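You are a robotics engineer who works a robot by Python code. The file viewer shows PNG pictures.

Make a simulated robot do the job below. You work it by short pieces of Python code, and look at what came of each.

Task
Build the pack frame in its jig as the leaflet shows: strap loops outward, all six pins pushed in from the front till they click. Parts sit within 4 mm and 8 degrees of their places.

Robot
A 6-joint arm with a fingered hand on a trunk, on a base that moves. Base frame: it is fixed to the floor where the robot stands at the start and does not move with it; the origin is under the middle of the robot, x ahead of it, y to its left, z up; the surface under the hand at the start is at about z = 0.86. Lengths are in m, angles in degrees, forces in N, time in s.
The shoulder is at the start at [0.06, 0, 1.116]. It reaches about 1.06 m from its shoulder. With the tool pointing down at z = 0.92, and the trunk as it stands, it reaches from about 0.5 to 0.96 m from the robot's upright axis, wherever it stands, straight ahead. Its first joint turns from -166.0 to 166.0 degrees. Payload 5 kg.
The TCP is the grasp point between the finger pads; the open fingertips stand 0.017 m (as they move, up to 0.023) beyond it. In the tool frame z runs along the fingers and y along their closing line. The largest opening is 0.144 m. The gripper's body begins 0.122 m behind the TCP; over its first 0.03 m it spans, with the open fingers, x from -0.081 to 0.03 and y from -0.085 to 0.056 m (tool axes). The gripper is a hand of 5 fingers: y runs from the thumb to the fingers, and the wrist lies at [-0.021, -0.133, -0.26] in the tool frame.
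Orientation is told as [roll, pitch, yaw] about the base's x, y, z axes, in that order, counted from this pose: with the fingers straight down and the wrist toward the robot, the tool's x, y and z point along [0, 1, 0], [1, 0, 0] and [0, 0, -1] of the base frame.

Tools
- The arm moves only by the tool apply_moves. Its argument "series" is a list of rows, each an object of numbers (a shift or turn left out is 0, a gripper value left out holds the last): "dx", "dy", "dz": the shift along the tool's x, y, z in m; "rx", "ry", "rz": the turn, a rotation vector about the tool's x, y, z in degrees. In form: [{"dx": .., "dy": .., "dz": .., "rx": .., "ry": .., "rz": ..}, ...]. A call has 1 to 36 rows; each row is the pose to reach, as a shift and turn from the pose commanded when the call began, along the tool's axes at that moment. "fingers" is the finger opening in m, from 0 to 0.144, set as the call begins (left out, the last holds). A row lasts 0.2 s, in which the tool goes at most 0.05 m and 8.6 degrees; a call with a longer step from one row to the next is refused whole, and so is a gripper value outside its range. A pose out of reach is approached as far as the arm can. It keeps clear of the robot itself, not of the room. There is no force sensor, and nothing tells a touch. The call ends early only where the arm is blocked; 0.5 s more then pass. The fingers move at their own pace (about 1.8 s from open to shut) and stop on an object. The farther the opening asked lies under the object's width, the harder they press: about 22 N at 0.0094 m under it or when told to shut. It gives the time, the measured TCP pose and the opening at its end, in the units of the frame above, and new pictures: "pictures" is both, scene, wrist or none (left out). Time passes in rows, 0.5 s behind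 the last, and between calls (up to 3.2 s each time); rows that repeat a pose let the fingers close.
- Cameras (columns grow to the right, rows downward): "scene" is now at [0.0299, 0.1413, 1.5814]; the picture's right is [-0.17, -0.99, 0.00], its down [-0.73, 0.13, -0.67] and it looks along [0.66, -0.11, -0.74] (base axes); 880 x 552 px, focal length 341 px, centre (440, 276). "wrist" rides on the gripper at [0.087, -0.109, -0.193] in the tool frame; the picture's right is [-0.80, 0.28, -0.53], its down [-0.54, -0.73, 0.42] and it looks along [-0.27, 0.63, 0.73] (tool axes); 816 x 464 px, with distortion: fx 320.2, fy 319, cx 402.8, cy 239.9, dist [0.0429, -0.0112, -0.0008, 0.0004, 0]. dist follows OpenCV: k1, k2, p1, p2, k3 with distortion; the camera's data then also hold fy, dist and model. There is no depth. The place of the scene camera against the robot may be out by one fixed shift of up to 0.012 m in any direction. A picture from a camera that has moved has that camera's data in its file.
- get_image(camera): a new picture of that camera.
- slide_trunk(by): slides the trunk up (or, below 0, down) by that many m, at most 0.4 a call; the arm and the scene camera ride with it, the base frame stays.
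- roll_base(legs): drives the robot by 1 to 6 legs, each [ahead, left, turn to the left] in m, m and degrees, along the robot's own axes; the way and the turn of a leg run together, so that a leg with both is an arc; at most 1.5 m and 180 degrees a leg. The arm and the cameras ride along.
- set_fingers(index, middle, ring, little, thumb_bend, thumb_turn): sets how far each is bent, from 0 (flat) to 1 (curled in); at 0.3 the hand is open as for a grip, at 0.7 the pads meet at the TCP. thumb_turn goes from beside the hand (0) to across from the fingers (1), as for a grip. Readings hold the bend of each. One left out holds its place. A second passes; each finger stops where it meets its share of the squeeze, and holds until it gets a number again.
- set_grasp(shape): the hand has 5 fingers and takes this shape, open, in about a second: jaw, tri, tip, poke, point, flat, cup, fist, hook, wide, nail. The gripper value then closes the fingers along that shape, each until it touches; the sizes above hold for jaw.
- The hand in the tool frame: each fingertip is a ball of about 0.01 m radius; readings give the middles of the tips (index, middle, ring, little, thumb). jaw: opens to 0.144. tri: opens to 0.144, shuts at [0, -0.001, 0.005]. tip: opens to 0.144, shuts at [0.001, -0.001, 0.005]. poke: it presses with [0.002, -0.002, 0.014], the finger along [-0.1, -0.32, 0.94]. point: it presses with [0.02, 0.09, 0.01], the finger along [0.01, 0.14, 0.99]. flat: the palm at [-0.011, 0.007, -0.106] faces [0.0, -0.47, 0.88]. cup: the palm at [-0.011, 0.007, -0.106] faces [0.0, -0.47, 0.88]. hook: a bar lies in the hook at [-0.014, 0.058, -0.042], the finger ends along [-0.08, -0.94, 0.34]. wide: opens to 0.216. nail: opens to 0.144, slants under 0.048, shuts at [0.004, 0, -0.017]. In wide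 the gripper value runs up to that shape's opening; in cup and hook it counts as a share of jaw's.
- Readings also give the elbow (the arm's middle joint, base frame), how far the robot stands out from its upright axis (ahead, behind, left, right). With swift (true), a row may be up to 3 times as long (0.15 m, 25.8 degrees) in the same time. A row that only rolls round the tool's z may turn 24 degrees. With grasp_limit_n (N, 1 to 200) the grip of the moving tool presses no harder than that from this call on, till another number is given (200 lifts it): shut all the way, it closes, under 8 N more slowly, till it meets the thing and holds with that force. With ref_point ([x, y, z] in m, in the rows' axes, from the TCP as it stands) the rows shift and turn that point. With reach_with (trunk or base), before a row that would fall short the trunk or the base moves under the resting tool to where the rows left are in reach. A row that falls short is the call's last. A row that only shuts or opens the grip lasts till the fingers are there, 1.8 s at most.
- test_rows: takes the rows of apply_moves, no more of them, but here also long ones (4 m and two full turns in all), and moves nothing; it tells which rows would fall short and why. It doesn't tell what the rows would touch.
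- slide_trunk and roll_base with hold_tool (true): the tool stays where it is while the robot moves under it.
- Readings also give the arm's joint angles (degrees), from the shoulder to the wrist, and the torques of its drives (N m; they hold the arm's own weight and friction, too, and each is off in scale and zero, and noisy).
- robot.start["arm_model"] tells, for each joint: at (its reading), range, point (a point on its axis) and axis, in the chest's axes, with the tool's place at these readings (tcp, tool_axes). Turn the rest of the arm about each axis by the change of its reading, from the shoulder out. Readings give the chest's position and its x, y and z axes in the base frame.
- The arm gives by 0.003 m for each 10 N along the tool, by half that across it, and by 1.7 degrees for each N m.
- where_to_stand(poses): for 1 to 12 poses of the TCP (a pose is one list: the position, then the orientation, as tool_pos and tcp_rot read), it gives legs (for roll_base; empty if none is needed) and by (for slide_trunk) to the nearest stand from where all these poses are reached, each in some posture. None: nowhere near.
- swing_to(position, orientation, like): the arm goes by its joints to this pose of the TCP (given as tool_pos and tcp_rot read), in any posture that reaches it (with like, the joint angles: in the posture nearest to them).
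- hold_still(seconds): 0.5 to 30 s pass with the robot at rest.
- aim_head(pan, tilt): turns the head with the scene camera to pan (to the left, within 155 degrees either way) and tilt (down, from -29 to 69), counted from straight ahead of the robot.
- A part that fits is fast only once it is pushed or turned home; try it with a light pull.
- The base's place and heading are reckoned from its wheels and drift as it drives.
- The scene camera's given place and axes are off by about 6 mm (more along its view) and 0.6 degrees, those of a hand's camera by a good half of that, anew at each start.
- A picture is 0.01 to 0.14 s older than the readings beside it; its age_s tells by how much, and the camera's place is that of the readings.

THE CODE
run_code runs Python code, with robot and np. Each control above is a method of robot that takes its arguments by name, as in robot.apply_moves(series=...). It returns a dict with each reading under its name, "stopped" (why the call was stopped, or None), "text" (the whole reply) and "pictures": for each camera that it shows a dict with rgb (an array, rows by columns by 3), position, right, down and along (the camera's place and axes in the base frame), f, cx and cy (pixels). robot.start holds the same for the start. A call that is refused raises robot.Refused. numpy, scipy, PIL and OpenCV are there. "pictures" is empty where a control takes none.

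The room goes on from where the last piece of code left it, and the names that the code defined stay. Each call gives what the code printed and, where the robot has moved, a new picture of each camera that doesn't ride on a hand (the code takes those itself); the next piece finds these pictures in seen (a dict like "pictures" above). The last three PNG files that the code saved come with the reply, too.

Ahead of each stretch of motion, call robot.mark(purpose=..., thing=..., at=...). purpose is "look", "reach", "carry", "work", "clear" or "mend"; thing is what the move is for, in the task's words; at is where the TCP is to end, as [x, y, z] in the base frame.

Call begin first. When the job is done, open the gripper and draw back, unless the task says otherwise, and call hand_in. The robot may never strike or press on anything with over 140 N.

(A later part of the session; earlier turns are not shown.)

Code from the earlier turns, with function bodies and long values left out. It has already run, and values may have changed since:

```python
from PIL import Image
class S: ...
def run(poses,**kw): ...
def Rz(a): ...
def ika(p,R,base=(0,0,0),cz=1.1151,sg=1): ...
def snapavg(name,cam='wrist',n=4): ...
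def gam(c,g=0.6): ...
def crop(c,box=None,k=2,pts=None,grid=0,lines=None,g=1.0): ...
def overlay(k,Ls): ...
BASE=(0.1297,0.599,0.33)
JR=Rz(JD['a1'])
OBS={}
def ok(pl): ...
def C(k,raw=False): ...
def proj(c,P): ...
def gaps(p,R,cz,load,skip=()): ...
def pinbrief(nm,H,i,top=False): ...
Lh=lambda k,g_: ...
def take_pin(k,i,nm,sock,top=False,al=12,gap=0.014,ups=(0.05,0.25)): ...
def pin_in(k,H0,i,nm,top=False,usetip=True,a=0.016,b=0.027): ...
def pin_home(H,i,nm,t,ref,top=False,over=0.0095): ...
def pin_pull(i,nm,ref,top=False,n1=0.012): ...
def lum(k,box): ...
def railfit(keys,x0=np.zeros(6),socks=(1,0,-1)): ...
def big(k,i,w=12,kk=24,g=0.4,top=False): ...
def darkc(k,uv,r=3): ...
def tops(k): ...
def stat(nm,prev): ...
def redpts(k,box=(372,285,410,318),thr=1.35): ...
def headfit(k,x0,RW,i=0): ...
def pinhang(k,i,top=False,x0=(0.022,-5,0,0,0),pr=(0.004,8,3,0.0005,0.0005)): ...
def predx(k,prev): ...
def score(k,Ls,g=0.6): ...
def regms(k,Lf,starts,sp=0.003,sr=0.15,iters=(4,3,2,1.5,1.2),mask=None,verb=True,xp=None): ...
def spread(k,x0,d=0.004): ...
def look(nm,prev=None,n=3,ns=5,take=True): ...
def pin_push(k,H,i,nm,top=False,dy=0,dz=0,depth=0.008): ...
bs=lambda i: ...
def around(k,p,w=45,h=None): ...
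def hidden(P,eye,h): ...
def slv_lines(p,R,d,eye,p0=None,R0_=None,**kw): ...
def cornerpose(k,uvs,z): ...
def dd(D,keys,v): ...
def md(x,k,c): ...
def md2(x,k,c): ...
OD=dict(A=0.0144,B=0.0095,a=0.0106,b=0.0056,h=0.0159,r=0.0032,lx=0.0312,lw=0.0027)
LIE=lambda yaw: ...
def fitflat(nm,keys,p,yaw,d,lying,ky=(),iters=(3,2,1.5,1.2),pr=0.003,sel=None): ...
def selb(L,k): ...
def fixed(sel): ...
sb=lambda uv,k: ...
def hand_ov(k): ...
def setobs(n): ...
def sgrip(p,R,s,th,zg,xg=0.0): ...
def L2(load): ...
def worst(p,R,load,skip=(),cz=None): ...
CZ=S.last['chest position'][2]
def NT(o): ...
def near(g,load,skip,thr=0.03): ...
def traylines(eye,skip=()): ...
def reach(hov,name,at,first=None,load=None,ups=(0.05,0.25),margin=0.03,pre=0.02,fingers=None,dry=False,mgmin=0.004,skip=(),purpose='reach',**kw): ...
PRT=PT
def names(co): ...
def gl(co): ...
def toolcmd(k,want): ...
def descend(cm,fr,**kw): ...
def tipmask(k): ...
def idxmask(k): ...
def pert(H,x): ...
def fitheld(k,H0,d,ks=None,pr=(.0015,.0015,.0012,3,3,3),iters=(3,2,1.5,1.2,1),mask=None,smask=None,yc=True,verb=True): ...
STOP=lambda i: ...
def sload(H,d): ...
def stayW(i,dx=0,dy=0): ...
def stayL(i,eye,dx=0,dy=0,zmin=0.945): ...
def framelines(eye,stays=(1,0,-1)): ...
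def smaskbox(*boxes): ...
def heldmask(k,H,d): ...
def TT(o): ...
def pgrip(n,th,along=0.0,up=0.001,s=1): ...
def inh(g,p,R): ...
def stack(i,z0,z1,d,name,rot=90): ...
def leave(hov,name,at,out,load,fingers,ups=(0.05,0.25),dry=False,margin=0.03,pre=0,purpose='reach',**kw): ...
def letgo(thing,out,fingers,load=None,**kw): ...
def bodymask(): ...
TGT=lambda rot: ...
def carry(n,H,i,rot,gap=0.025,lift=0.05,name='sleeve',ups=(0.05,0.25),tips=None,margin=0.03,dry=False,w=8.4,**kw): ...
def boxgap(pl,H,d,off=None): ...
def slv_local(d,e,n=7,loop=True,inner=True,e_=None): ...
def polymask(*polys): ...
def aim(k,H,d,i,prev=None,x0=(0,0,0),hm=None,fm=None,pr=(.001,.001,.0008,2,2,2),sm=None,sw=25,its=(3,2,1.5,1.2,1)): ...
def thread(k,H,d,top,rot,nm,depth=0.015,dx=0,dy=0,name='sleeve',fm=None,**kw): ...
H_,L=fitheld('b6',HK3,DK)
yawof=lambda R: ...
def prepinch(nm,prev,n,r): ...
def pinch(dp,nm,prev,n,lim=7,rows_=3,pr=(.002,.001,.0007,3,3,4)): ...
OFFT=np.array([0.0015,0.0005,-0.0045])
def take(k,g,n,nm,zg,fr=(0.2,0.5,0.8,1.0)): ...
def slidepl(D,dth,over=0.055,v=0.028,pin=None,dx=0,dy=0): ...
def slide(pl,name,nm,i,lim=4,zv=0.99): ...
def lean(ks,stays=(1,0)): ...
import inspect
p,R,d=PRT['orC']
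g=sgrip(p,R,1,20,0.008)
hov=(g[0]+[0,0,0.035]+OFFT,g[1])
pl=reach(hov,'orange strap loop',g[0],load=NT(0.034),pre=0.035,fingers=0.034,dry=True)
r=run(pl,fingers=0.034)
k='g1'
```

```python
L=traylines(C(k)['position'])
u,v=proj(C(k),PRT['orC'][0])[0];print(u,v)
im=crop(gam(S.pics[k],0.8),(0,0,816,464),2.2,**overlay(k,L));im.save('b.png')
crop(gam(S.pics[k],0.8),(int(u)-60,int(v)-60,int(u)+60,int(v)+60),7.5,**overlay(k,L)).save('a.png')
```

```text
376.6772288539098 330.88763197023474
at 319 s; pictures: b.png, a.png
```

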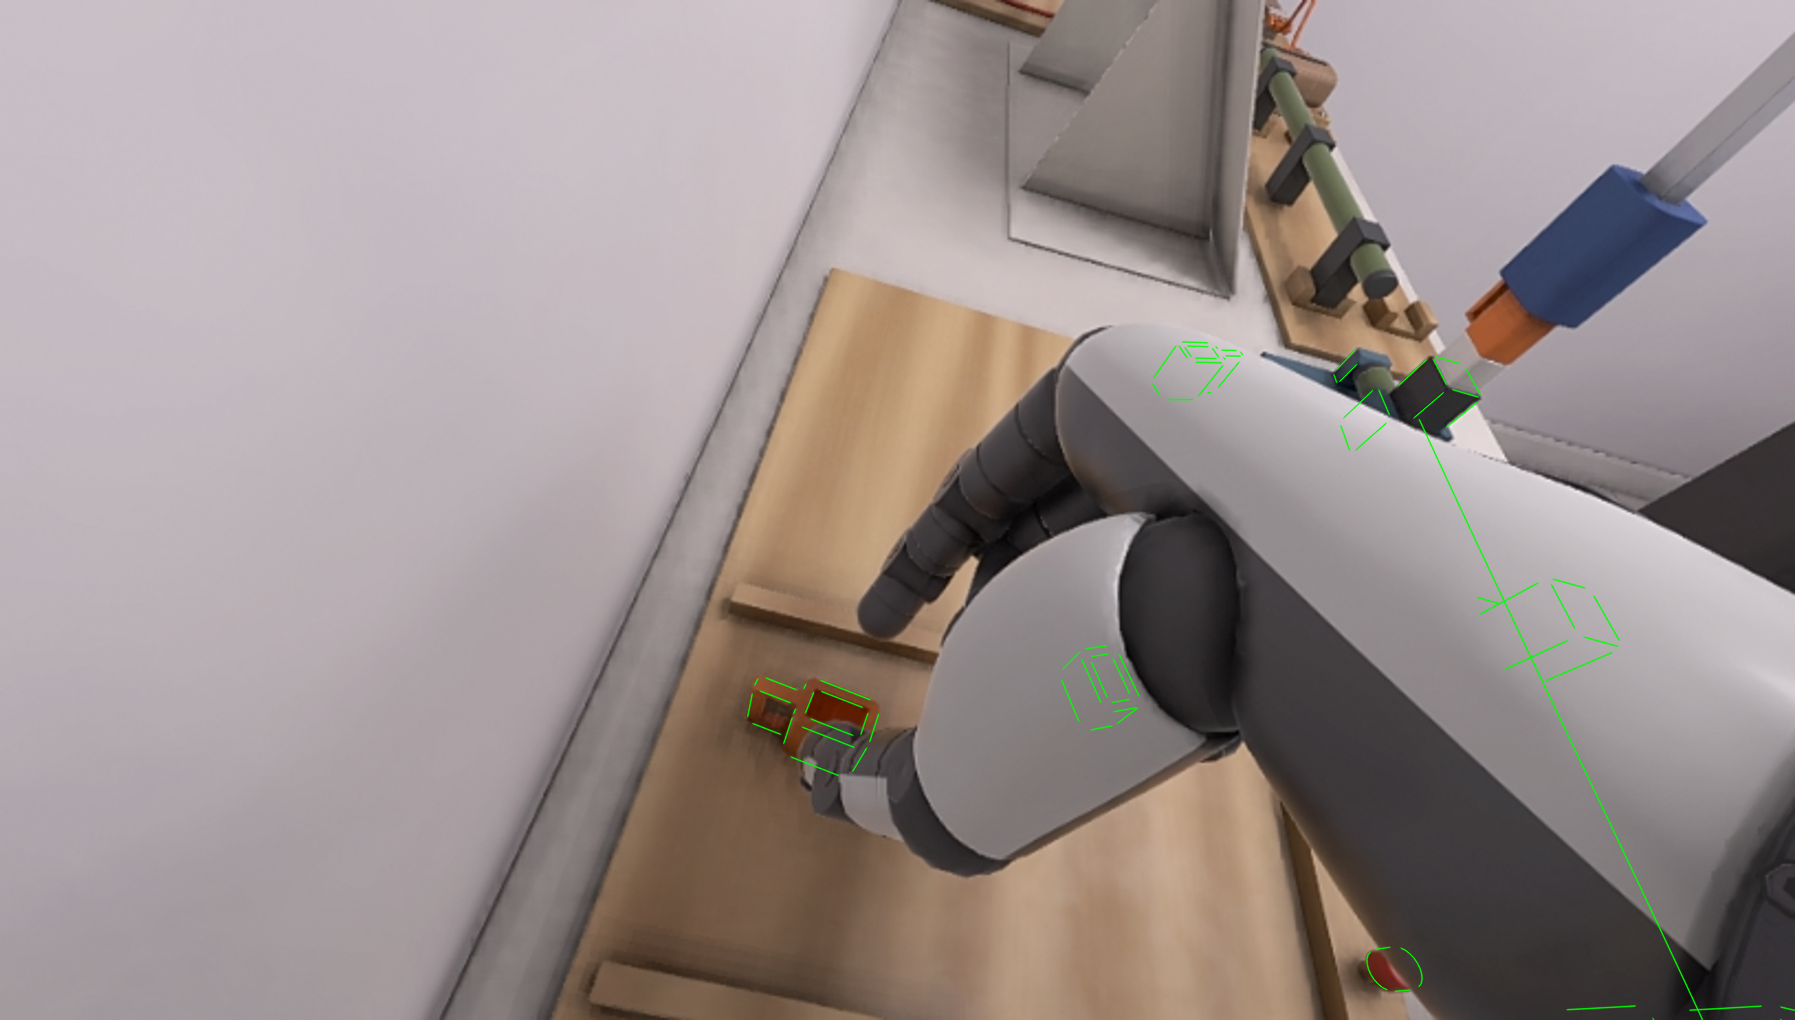

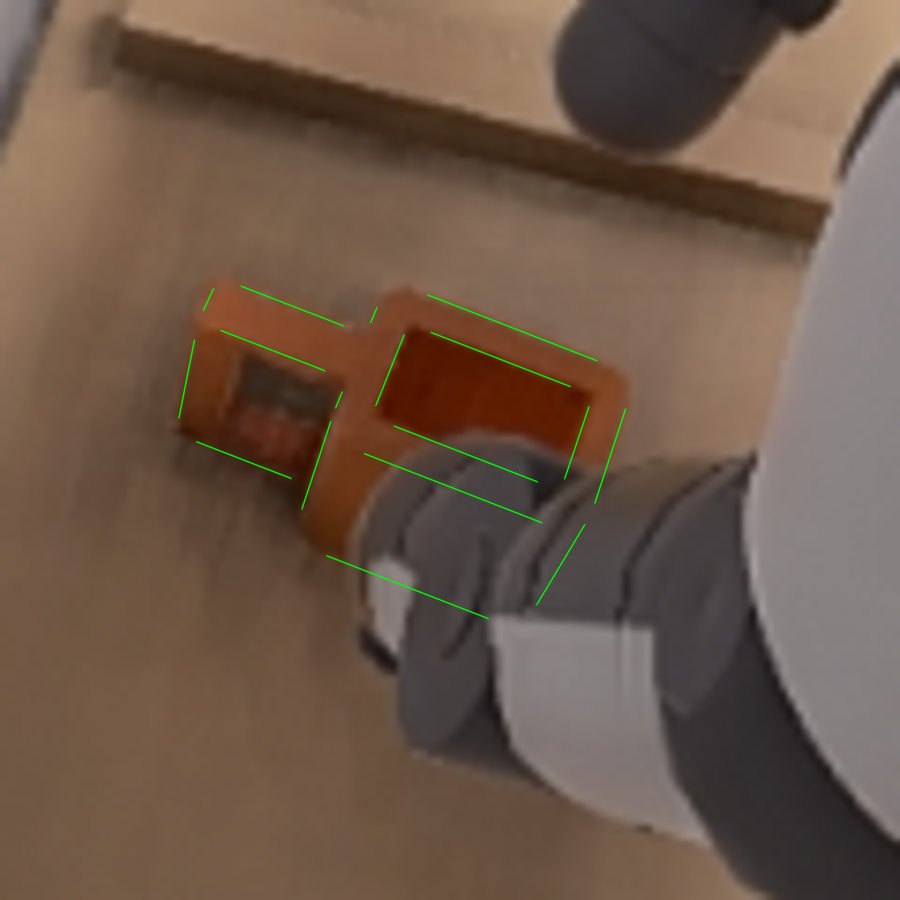

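```python
ft=np.array(r['fingertips']);print(np.round(g[0]+ft@g[1].T,3))
print(near(g,NT(0.034),('orC',),0.04))
assert (g[0]+ft@g[1].T)[1:4,2].min()>0.9
H=take(k,g,'orC','g2',0.008)
```

```text
[[0.948 0.364 0.892]
 [0.917 0.405 0.956]
 [0.893 0.414 0.959]
 [0.875 0.418 0.961]
 [0.958 0.419 0.894]]
m55 q(-68,64,116) table:15#38 wall:31#0 switch:25#0
t 320.3 stop None pos [0.9547 0.3892 0.8969] rpy [19.8, 0.2, -102.5] err mm [ 0.7 -4.1  3.7] deg [ 0.02  0.22 -0.05] open 0.0332 q [5.1, 58.4, 0.0, 64.6, -67.7, 64.8, 116.0] tq [-1.82, -38.2, 0.23, -15.6, -2.42, 0.38, -0.36]
g2a scores [20.6 20.6 20.5 20.5 20.4] x [-2.38  1.29 -0.15 -0.09 -0.02  0.06]
pinch point in part [1.9 0.2 7.9] world offset [ 1.9 -0.2  7.9]
t 321.3 stop None pos [0.9535 0.3896 0.8976] rpy [19.8, 0.2, -102.5] err mm [ 0.8 -3.8  4.3] deg [ 0.02  0.22 -0.05] open 0.0115 q [5.2, 58.2, 0.0, 65.0, -67.7, 64.7, 116.2] tq [-1.01, -38.2, 0.19, -16.38, -2.39, 0.34, -0.26]
[[ 0.0003  0.0177  0.0058]
 [-0.0002 -0.0201  0.0053]]
g2 scores [20.3 20.2 20.2 20.2 20.1] x [-3.67  1.52  0.8  -0.11  0.04  0.01]
n 69 / 71 inl 0.88 med 0.16  x [ 0.0001  0.0003 -0.0002  0.3235  0.415  -1.4658]  sd [0.0003 0.0004 0.0006 0.8926 0.8507 0.9065]
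[-0.0024 -0.0004  0.0129] tilt [-0.0064  0.0048  1.    ] pinch in part [-0.2  0.8  7.7]
at 321 s; pictures: scene, a.png
```

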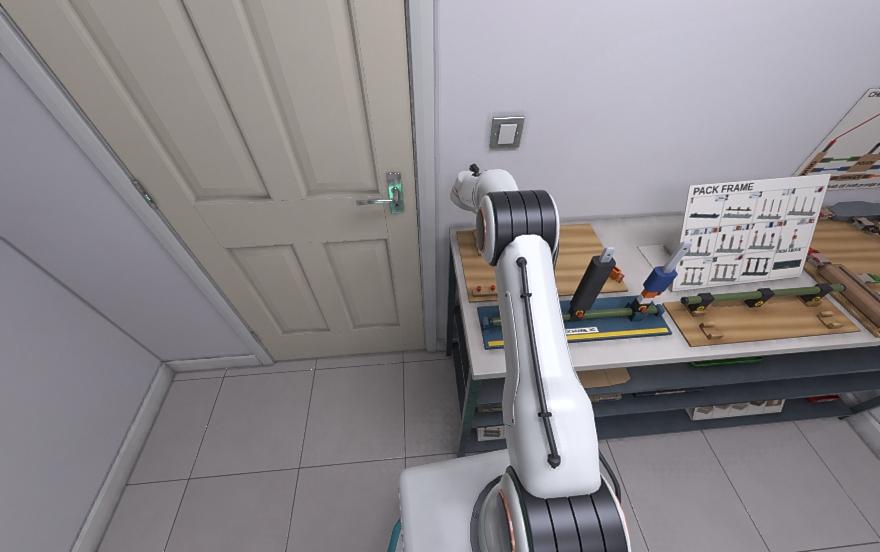

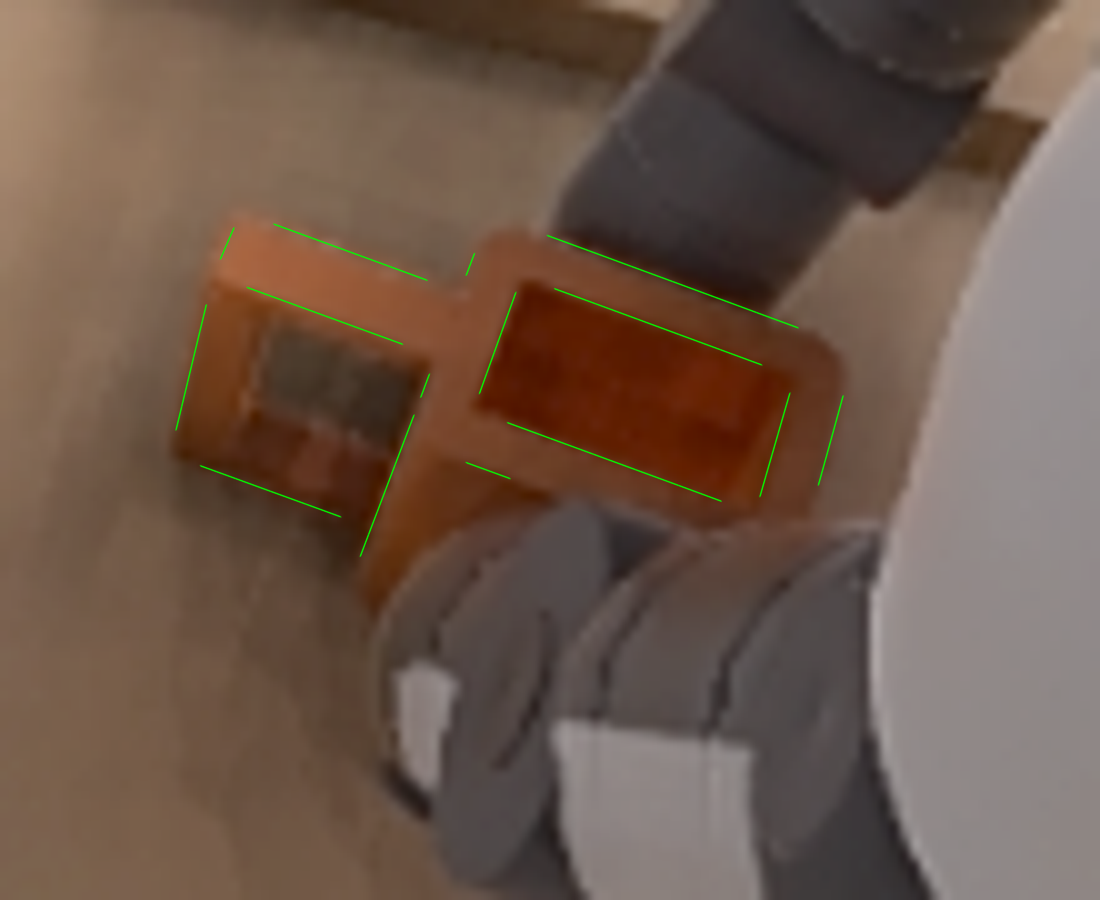

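```python
pl=carry('orC',H,1,90,name='orange strap loop',gap=0.024,lift=0.05,dry=True)
print(len(pl));print(np.round([x[0] for x in pl],3))
```

```text
transit cost 0.13 viol 0.2 mm len 0.42 zmax 1.20
n 19 min margin 56 max dq 13 d 0.458..0.689 min q6 61 end [ 37.  -9. 119.  26.  61. -62.]
near {'switch': '19 #0 @0.05', 'stay1': '16 #36 @1.00'}
19
[[0.953 0.393 0.898]
 [0.953 0.393 0.911]
 [0.953 0.393 0.93 ]
 [0.94  0.396 0.957]
 [0.919 0.401 0.977]
 [0.899 0.406 0.997]
 [0.878 0.411 1.016]
 [0.857 0.415 1.037]
 [0.836 0.42  1.057]
 [0.816 0.425 1.078]
 [0.795 0.43  1.1  ]
 [0.775 0.434 1.121]
 [0.755 0.439 1.141]
 [0.734 0.444 1.159]
 [0.713 0.448 1.175]
 [0.691 0.453 1.188]
 [0.667 0.458 1.197]
 [0.643 0.463 1.201]
 [0.638 0.464 1.189]]
at 321 s; pictures: none, as the robot has not moved
```

```python
assert ok(pl);robot.mark(purpose='carry',thing='orange strap loop',at=pl[-1][0].tolist());r=run(pl,fingers=0.0,grasp_limit_n=8);print(r['fingertips'][::4])
snapavg('g4');snapavg('sg4','scene');H2,top=aim('g4',H,OD,1,sw=30)
```

```text
t 326.3 stop None pos [0.6395 0.4616 1.193 ] rpy [19.2, 0.7, -6.0] err mm [ 1.2 -2.   4. ] deg [-0.2   0.45 -0.01] open 0.0149 q [37.0, -8.9, 0.0, 118.0, 25.0, 61.8, -61.4] tq [-1.15, -17.0, 0.23, -18.76, 1.47, 0.44, -0.32]
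[[0.0012, 0.0165, 0.0062], [0.0005, -0.0191, 0.0041]]
g4 scores [17.1 16.9 16.6 12.6  9.6] x [ 1.85  3.42 -3.08 -0.17  0.   -0.05]
n 68 / 72 inl 0.91 med 0.15  x [-0.0005  0.0003 -0.0004  0.6821 -0.1493 -0.5615]  sd [0.0003 0.0004 0.0007 0.7763 0.6659 0.7641]
n 99 / 106 inl 0.73 med 0.35  x [-0.0014 -0.0002]  sd [0.0009 0.0003]
bottom vs tip (back,left,up) mm [ 5.2 -0.  23.6] axis [0.013 0.007 1.   ] yaw 90.8
at 326 s; pictures: scene, a.png
```

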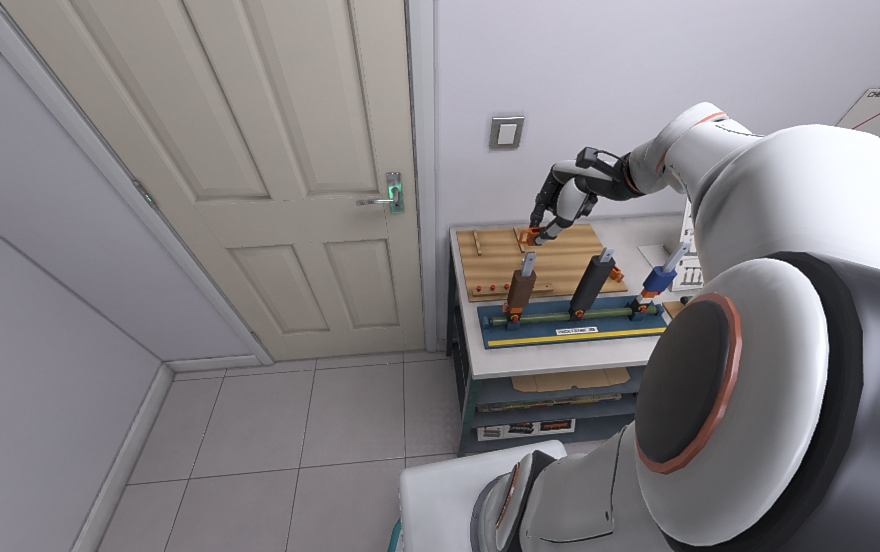

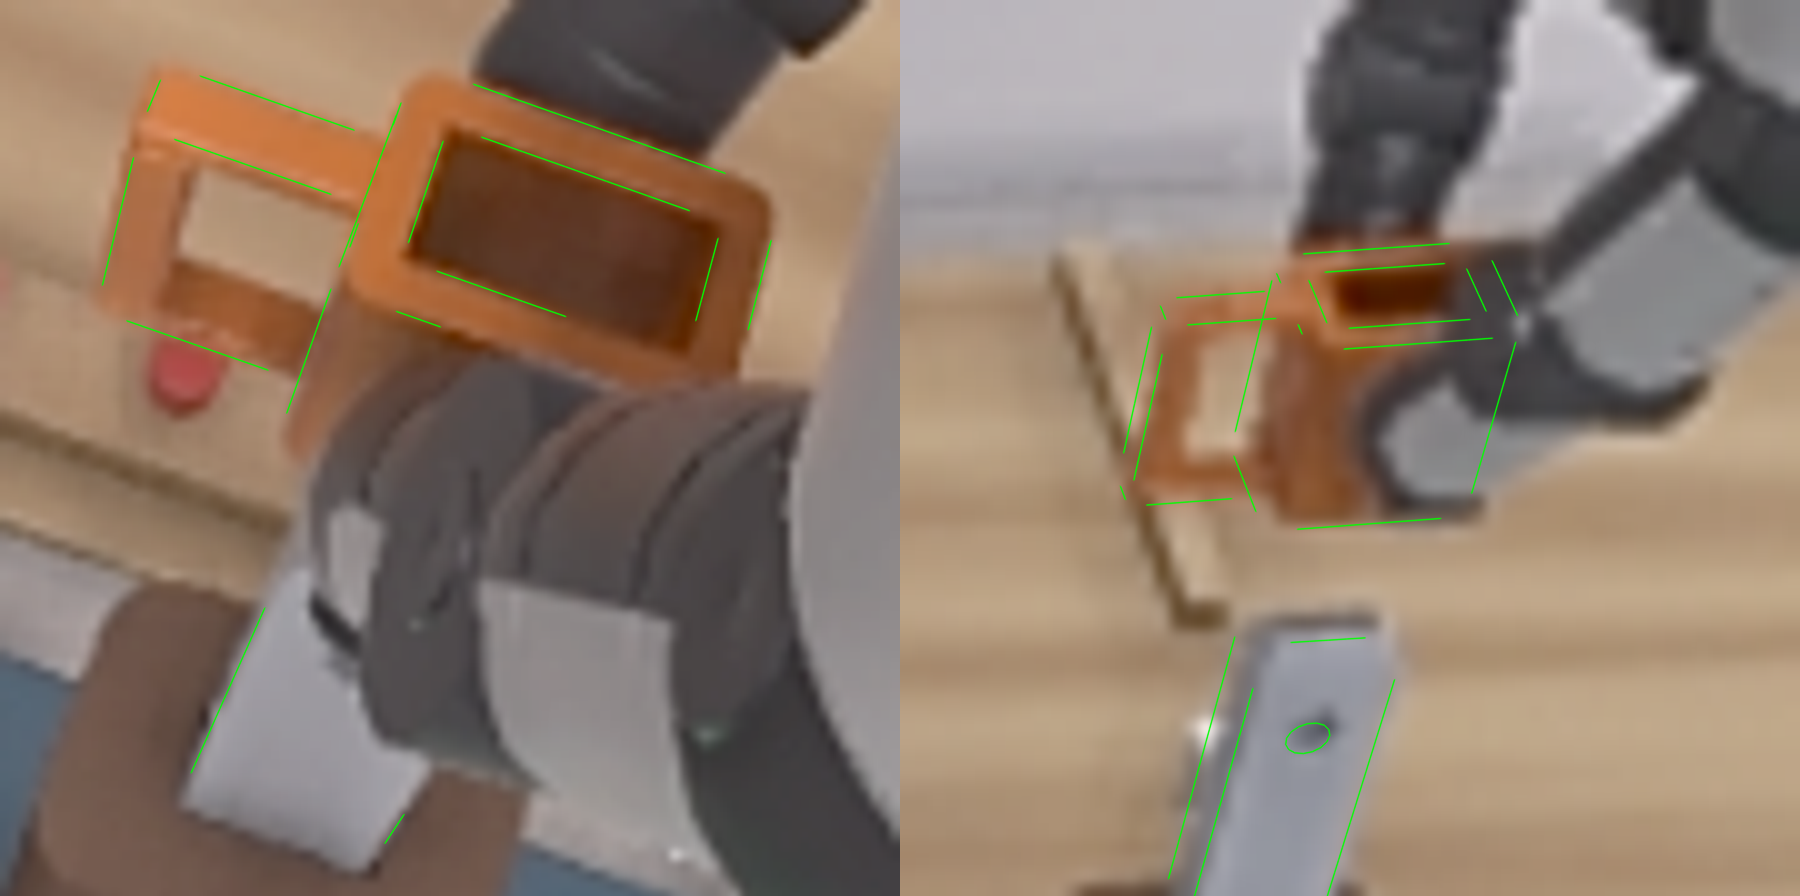

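```python
print(tops('sg4'))
try: print(lean('sg4'))
except Exception as e: print(e)
```

```text
[0, -2, -12]
n 157 / 162 inl 0.94 med 0.2  x [-0.0002 -0.0013]  sd [0.0005 0.0004]
[-0.0002 -0.0013]
at 326 s; pictures: none, as the robot has not moved
```

```python
H3=thread('g4',H2,OD,top,90,'g5',dx=0.0007,dy=-0.0003,name='orange strap loop')
```

```text
t 328.0 stop None pos [0.6354 0.4604 1.1537] rpy [19.8, -0.2, -7.0] err mm [ 2.1 -3.2  3.4] deg [-0.03  0.27 -0.25] open 0.0154 q [38.1, -8.3, 0.0, 123.6, 31.6, 56.4, -66.1] tq [-0.74, -16.34, -0.15, -18.33, 1.64, 0.61, -0.28]
n 70 / 75 inl 0.94 med 0.15  x [ 0.0006  0.0001 -0.0002  0.4571  0.7902  0.7922]  sd [0.0004 0.0006 0.0009 0.7324 0.8162 0.8095]
slip mm [ 0.6  0.1 -0.2] deg [0.5 0.8 0.8] [[0.0011, 0.0164, 0.0063], [0.0008, -0.0192, 0.0041]] Fz -0.2
at 328 s; pictures: scene, a.png
```

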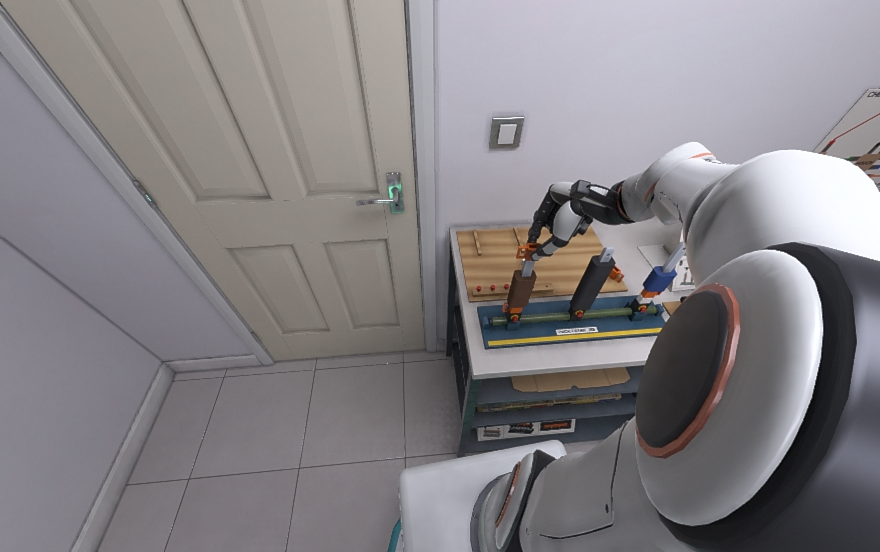

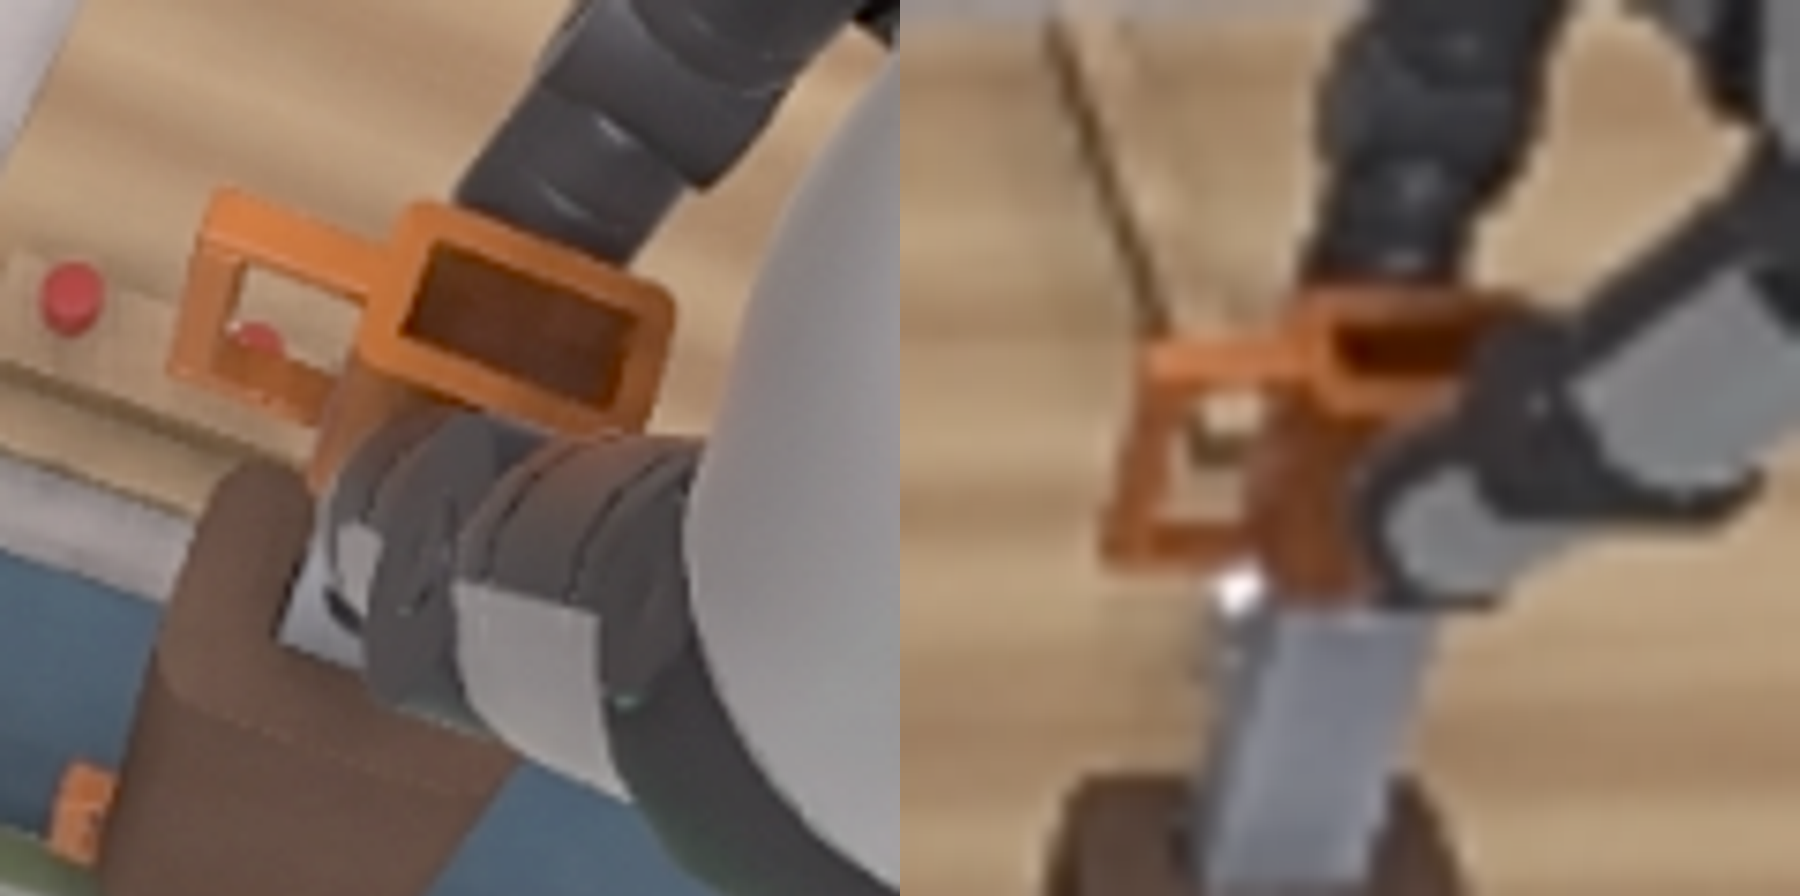

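```python
pl=slidepl(0.054,0);print(len(pl))
slide(pl,'orange strap loop','g6',1,lim=6,zv=1.08)
```

```text
7
near {'stay1': '22 #7 @1.00'}
t 329.5 stop None pos [0.6333 0.4611 1.1   ] rpy [19.8, -0.5, -7.0] err mm [-0.  -2.5  3.7] deg [-0.07 -0.03 -0.25] open 0.0159 q [38.1, -4.6, 0.0, 128.2, 39.9, 49.9, -73.2] tq [-1.48, -17.61, -0.21, -16.59, 1.42, 0.94, -0.3]
[[0.0011, 0.0164, 0.0063], [0.0008, -0.0192, 0.0041]]
at 330 s; pictures: scene, a.png
```

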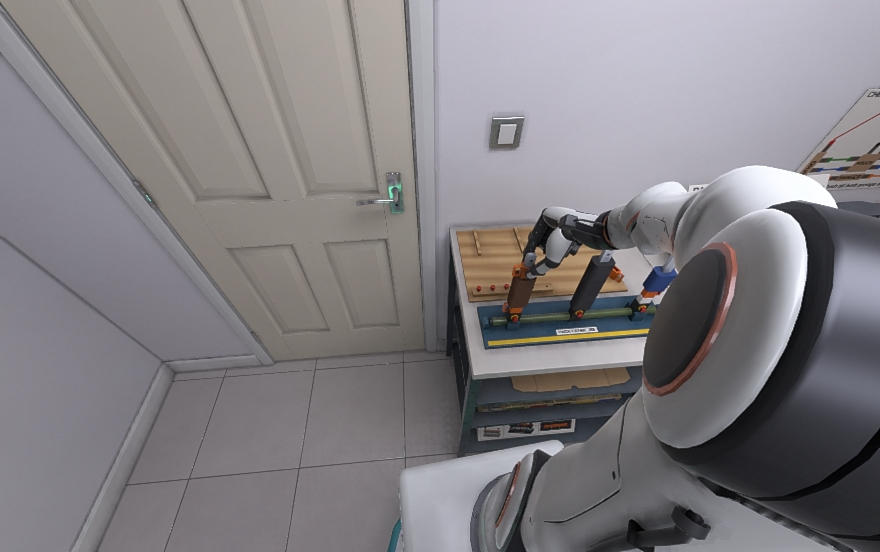

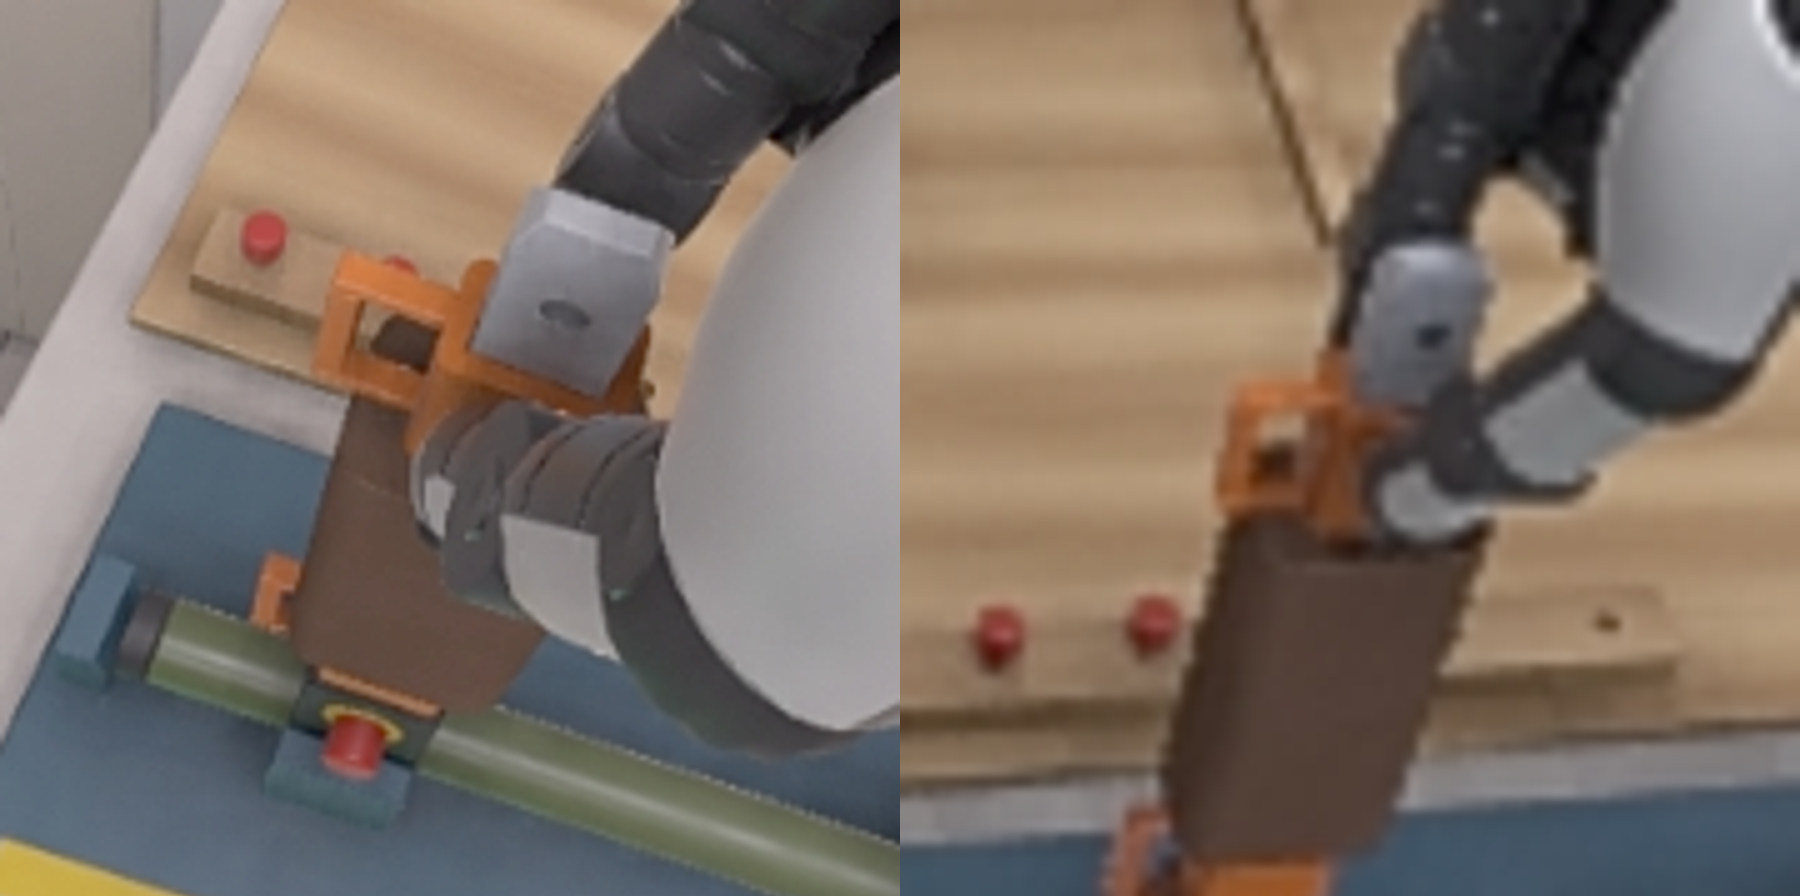

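```python
stack(1,1.070,1.070+2*OD['h'],OD,'L3',90);PRT.pop('orC')
r=letgo('orange strap loop',[[0,-0.004,0.03],[0.002,-0.012,0.075]],0.034,NT(0.034),grasp_limit_n=200)
p,R,d=PRT['orB']
for s,th in ((-1,-10),(-1,0),(-1,5),(-1,10),(-1,15),(1,0),(1,10)):
    g=sgrip(p,R,s,th,0.008)
    print('pick',s,th,near(g,NT(0.034),('orB','table'),0.03))
    for z in (1.1397+0.024+0.0159,1.0474+0.0159):
        g2=sgrip(np.r_[STOP(-1)[:2],z],JR@Rz(-90),s,th,0.008);print('   place',near(g2,NT(0.02),(),0.025))
```

```text
n 4 min margin 74 max dq 5 d 0.406..0.448 min q6 49 end [ 39.  -8. 121.  30.  59. -66.]
near {'stay1': '8 #36 @0.00', 'L3': '4 #36 @0.00'}
t 331.8 stop None pos [0.637  0.4516 1.1745] rpy [19.7, -0.4, -7.0] err mm [1.7 0.  3.2] deg [-0.15  0.08 -0.25] open 0.0339 q [39.0, -8.2, 0.0, 120.5, 29.0, 59.5, -65.1] tq [-1.52, -16.33, 0.49, -18.41, 1.66, 0.7, -0.25]
pick -1 -10 m68 q(-62,45,60) stay0:26#33
   place m86 q(15,57,-85) 
   place m64 q(29,42,-93) stay-1:4#37 R3:13#39
pick -1 0 m48 q(-58,32,69) stay0:11#34
   place m85 q(15,70,-87) 
   place m78 q(26,56,-93) stay-1:4#36 R3:13#38
pick -1 5 m37 q(-57,24,73) stay0:7#34 M1:27#35 R3:25#3
   place m84 q(14,76,-87) 
   place m78 q(25,62,-93) stay-1:4#36 R3:13#38
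pick -1 10 m27 q(-56,17,78) stay-1:19#4 stay0:8#34 M1:22#35 R3:11#3
   place m81 q(14,82,-88) 
   place m78 q(23,69,-93) stay-1:4#36 R3:13#39
pick -1 15 m16 q(-58,10,85) stay-1:3#4 stay0:12#34 M1:23#35 R2:24#2 R3:-2#3
   place m75 q(13,89,-88) 
   place m78 q(22,75,-93) stay-1:4#36 R3:13#39
pick 1 0 m-106 q(-48,155,144) leaflet:-34#35 stay-1:-13#31 stay0:25#30
   place m-16 q(-118,180,39) 
   place m18 q(-80,146,83) stay-1:4#36 R3:13#38
pick 1 10 m-129 q(-66,168,137) leaflet:-22#35 stay-1:8#31 stay0:5#30 M1:17#30
   place m0 q(-103,163,69) 
   place m33 q(-74,130,103) stay-1:4#36 R3:13#39
at 332 s; pictures: scene
```

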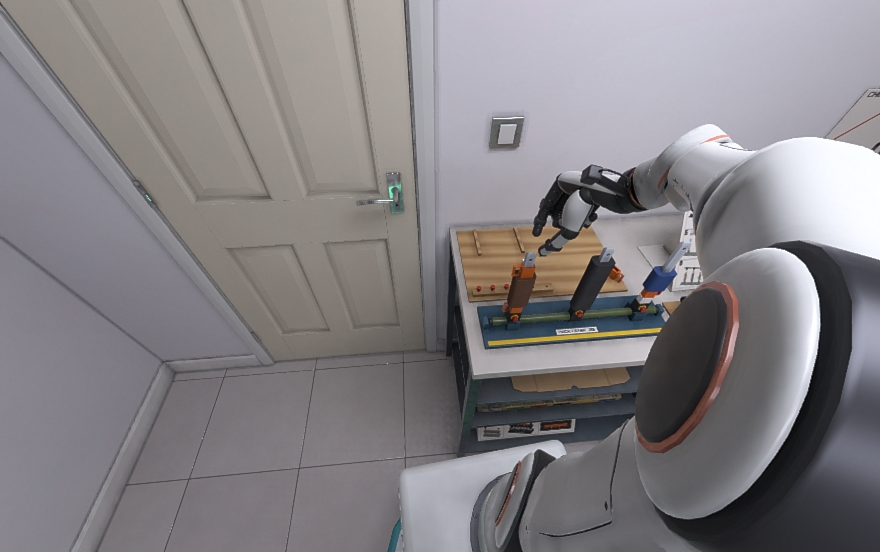

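```python
nm_=[k for k in OBS]
for th in (-10,-5,0,5,10,15,20):
    g2=sgrip(np.r_[STOP(-1)[:2],1.0474+0.0159],JR@Rz(-90),-1,th,0.008);G_=gaps(*g2,CZ,None,())[0][nm_.index('stay-1')]
    o=np.argsort(G_)[:4];tip=g2[1].T@(STOP(-1)-g2[0]);print(th,[(int(j),round(G_[j]*1e3)) for j in o],np.round(tip,3))
for nme in ('HP','HAND','HS','SPH'):
    if nme in globals(): print(nme,globals()[nme])
```

```text
-10 [(2, 9), (8, 15), (9, 17), (6, 22)] [-0.011 -0.001 -0.062]
-5 [(2, 9), (8, 15), (9, 21), (6, 22)] [-0.005 -0.001 -0.063]
0 [(2, 8), (8, 16), (7, 22), (6, 22)] [ 0.001 -0.001 -0.063]
5 [(2, 9), (8, 18), (7, 22), (6, 22)] [ 0.007 -0.001 -0.063]
10 [(2, 11), (8, 21), (6, 22), (7, 22)] [ 0.013 -0.001 -0.062]
15 [(2, 14), (6, 22), (7, 22), (8, 24)] [ 0.019 -0.001 -0.061]
20 [(2, 17), (6, 22), (7, 23), (8, 27)] [ 0.024 -0.001 -0.059]
HP [[ 0.087 -0.109 -0.193]
 [ 0.05  -0.11  -0.21 ]
 [-0.022 -0.015 -0.125]
 [-0.021 -0.05  -0.16 ]
 [-0.021 -0.09  -0.205]
 [ 0.005 -0.065 -0.085]
 [ 0.003 -0.045 -0.035]
 [ 0.005  0.045 -0.06 ]
 [-0.02   0.04  -0.06 ]
 [-0.045  0.035 -0.07 ]
 [-0.062  0.025 -0.085]
 [ 0.012  0.038 -0.105]
 [-0.022  0.038 -0.108]
 [-0.058  0.028 -0.112]
 [ 0.008  0.058 -0.055]
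 [ 0.004  0.045 -0.03 ]
 [ 0.008 -0.06  -0.13 ]
 [-0.056 -0.02  -0.145]]
HAND [((0.087, -0.109, -0.193), 0.03), ((0.05, -0.11, -0.21), 0.02), ((-0.022, -0.015, -0.125), 0.055), ((-0.021, -0.05, -0.16), 0.05), ((-0.021, -0.09, -0.205), 0.048), ((0.005, -0.065, -0.085), 0.027), ((0.003, -0.045, -0.035), 0.016), ((0.005, 0.045, -0.06), 0.018), ((-0.02, 0.04, -0.06), 0.02), ((-0.045, 0.035, -0.07), 0.022), ((-0.062, 0.025, -0.085), 0.02), ((0.012, 0.038, -0.105), 0.022), ((-0.022, 0.038, -0.108), 0.022), ((-0.058, 0.028, -0.112), 0.023), ((0.008, 0.058, -0.055), 0.016), ((0.004, 0.045, -0.03), 0.013), ((0.008, -0.06, -0.13), 0.027), ((-0.056, -0.02, -0.145), 0.027)]
HS (array([ 0.0009, -0.0016,  0.0131]), array([[ 0.9902, -0.0251,  0.1369],
       [-0.0266, -0.9996,  0.0082],
       [ 0.1367, -0.0119, -0.9907]]))
at 332 s; pictures: none, as the robot has not moved
```

```python
p,R,d=PRT['orB'];g=sgrip(p,R,-1,-6,0.008);hov=(g[0]+[0,0,0.035]+OFFT,g[1]);print(near(g,NT(0.034),('orB',),0.04))
pl=reach(hov,'orange strap loop',g[0],load=NT(0.034),pre=0.035,fingers=0.034,dry=True)
print(len(pl));print(np.round([x[0] for x in pl],3))
```

```text
m61 q(-60,40,64) table:14#38 stay0:22#34
transit cost 0.13 viol 0.2 mm len 0.42 zmax 1.17
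n 13 min margin 64 max dq 13 d 0.467..0.639 min q6 43 end [ 34.  46.  80. -58.  43.  60.]
near {'orB': '18 #36 @1.00'}
13
[[0.639 0.436 1.172]
 [0.648 0.405 1.168]
 [0.661 0.374 1.159]
 [0.675 0.342 1.145]
 [0.689 0.311 1.126]
 [0.703 0.28  1.104]
 [0.714 0.25  1.08 ]
 [0.724 0.221 1.056]
 [0.732 0.191 1.031]
 [0.739 0.161 1.005]
 [0.747 0.131 0.979]
 [0.752 0.113 0.948]
 [0.752 0.113 0.928]]
at 332 s; pictures: none, as the robot has not moved
```

```python
assert ok(pl);robot.mark(purpose='reach',thing='orange strap loop',at=g[0].tolist());r=run(pl,fingers=0.034)
k='h1';snapavg(k)
regms(k,traylines,spread(k,[-0.002,0.001,-0.001],0.003),mask=idxmask(k),iters=(5,3,2,1.5,1.2))
L=traylines(C(k)['position'])
u,v=proj(C(k),PRT['orB'][0])[0];print(u,v)
a=crop(gam(S.pics[k],0.8),(176,0,640,464),900/464,**overlay(k,L))
b=crop(gam(S.pics[k],0.8),(int(u)-60,int(v)-60,int(u)+60,int(v)+60),7.5,**overlay(k,L))
Image.fromarray(np.hstack([np.array(a)[:896],np.array(b)[:896]])).save('a.png')
```

```text
t 335.5 stop None pos [0.7521 0.1081 0.9315] rpy [-6.1, -0.1, -72.7] err mm [ 0.5 -5.   3. ] deg [-0.13  0.07 -0.04] open 0.0339 q [34.7, 45.1, 0.0, 79.8, -58.3, 42.9, 59.3] tq [-1.66, -36.3, -0.35, -17.5, -1.67, -0.15, -0.14]
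h1 scores [16.6 16.4 16.4 16.4 15.9] x [-1.76  0.66  0.86 -0.   -0.04 -0.07]
358.0505909126818 320.40370697397486
at 336 s; pictures: scene, a.png
```

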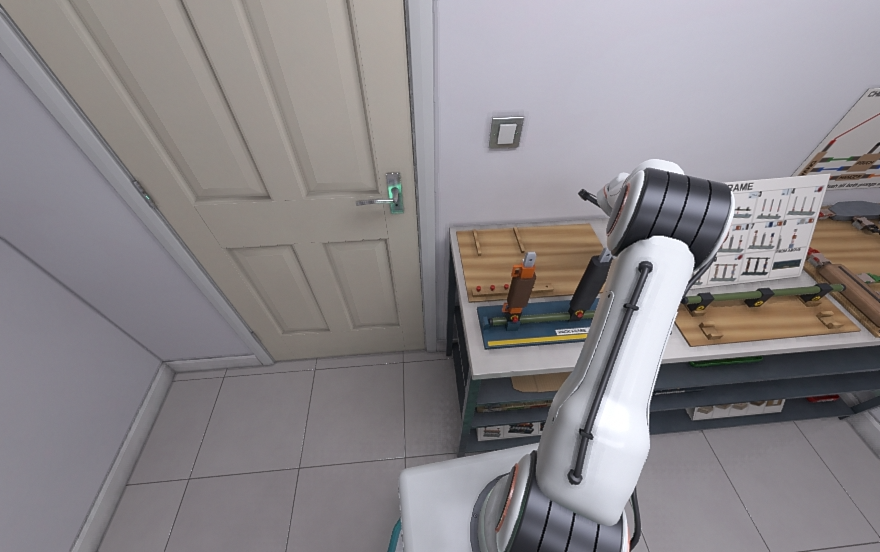

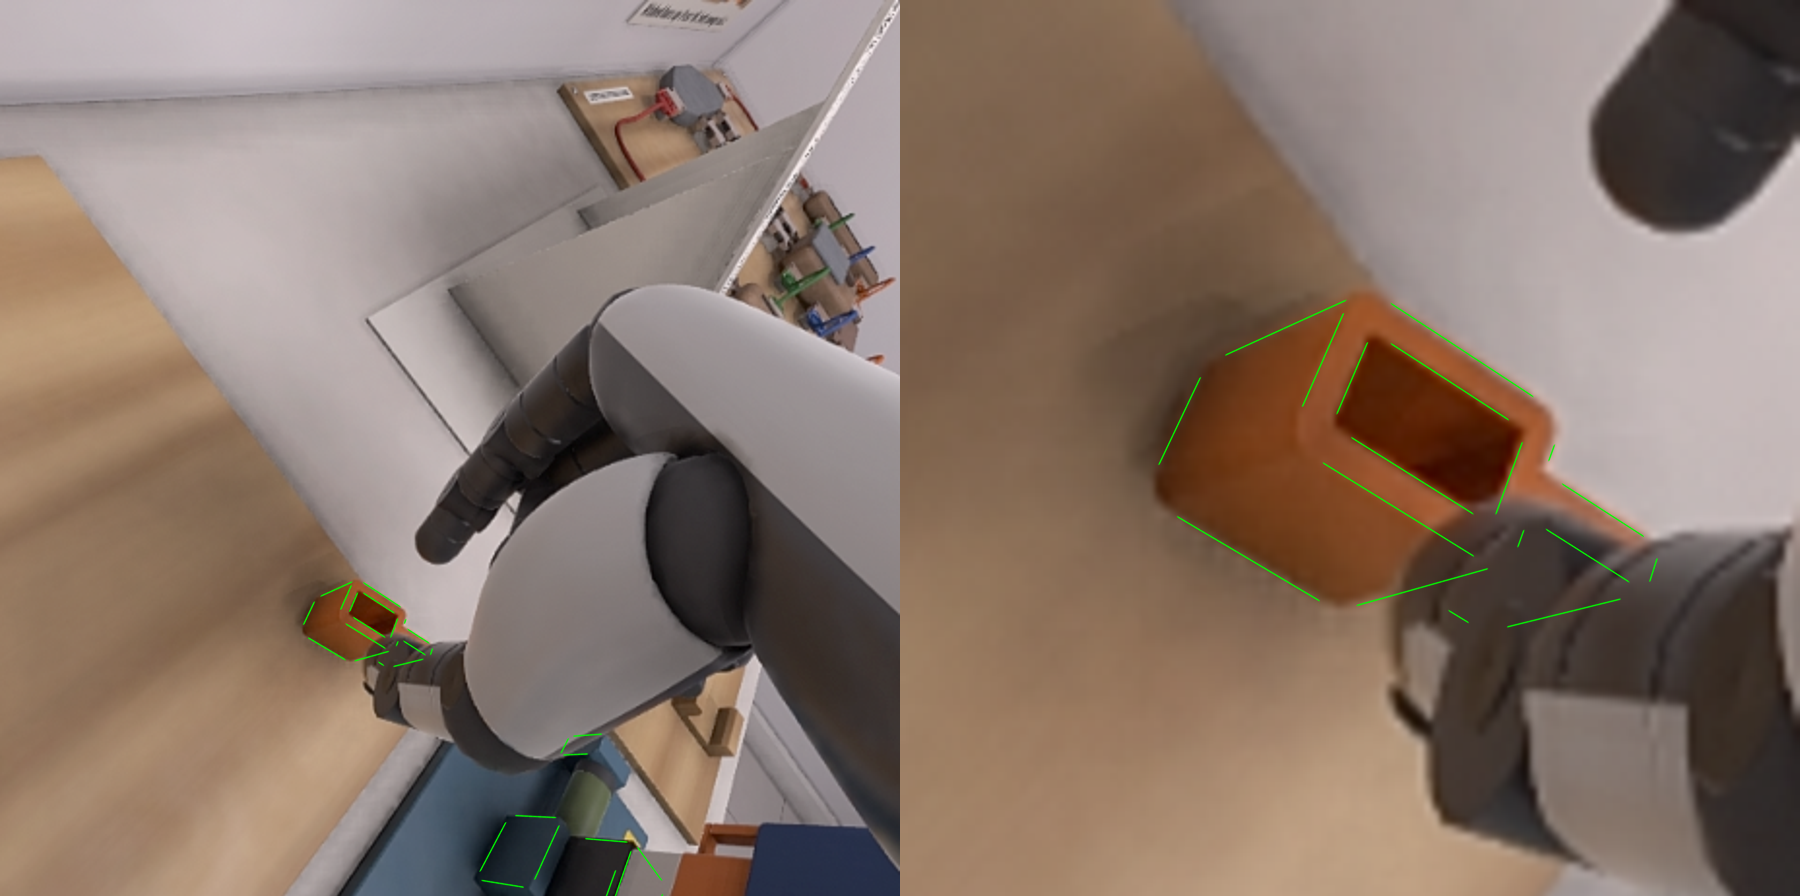

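```python
H=take(k,g,'orB','h2',0.008)
```

```text
t 336.7 stop None pos [0.7532 0.113  0.8956] rpy [-6.2, -0.1, -72.6] err mm [ 0.9 -2.1  1.8] deg [-0.15  0.09 -0.02] open 0.0339 q [34.4, 48.2, 0.0, 80.1, -61.2, 40.6, 64.5] tq [-1.31, -36.93, -0.12, -16.75, -1.85, -0.28, -0.12]
h2a scores [16.6 16.5 16.3 11.1  9. ] x [-4.03  1.71  0.56  0.02 -0.03  0.03]
pinch point in part [-0.7 -1.1  7.6] world offset [0.3 1.3 7.6]
t 338.4 stop None pos [0.7532 0.113  0.896 ] rpy [-6.1, -0.1, -72.6] err mm [ 0.9 -2.1  2.2] deg [-0.12 -0.   -0.02] open 0.0158 q [34.4, 48.1, 0.0, 80.1, -61.2, 40.6, 64.5] tq [-1.44, -36.77, 0.4, -17.07, -1.7, -0.01, -0.17]
[[ 0.0025  0.0168  0.0053]
 [ 0.0002 -0.0202  0.0035]]
h2 scores [13.8 13.8 13.8 13.8 13.8] x [-3.69  2.1   0.58 -0.04  0.01  0.02]
n 44 / 45 inl 0.95 med 0.17  x [ 0.0007  0.0004 -0.0001 -0.4458 -0.1562 -2.4594]  sd [0.0003 0.0004 0.0006 1.2251 0.8733 1.588 ]
[ 0.0014 -0.0008  0.0133] tilt [0.0016 0.004  0.9999] pinch in part [-0.9 -0.8  8.9]
at 338 s; pictures: scene, a.png
```

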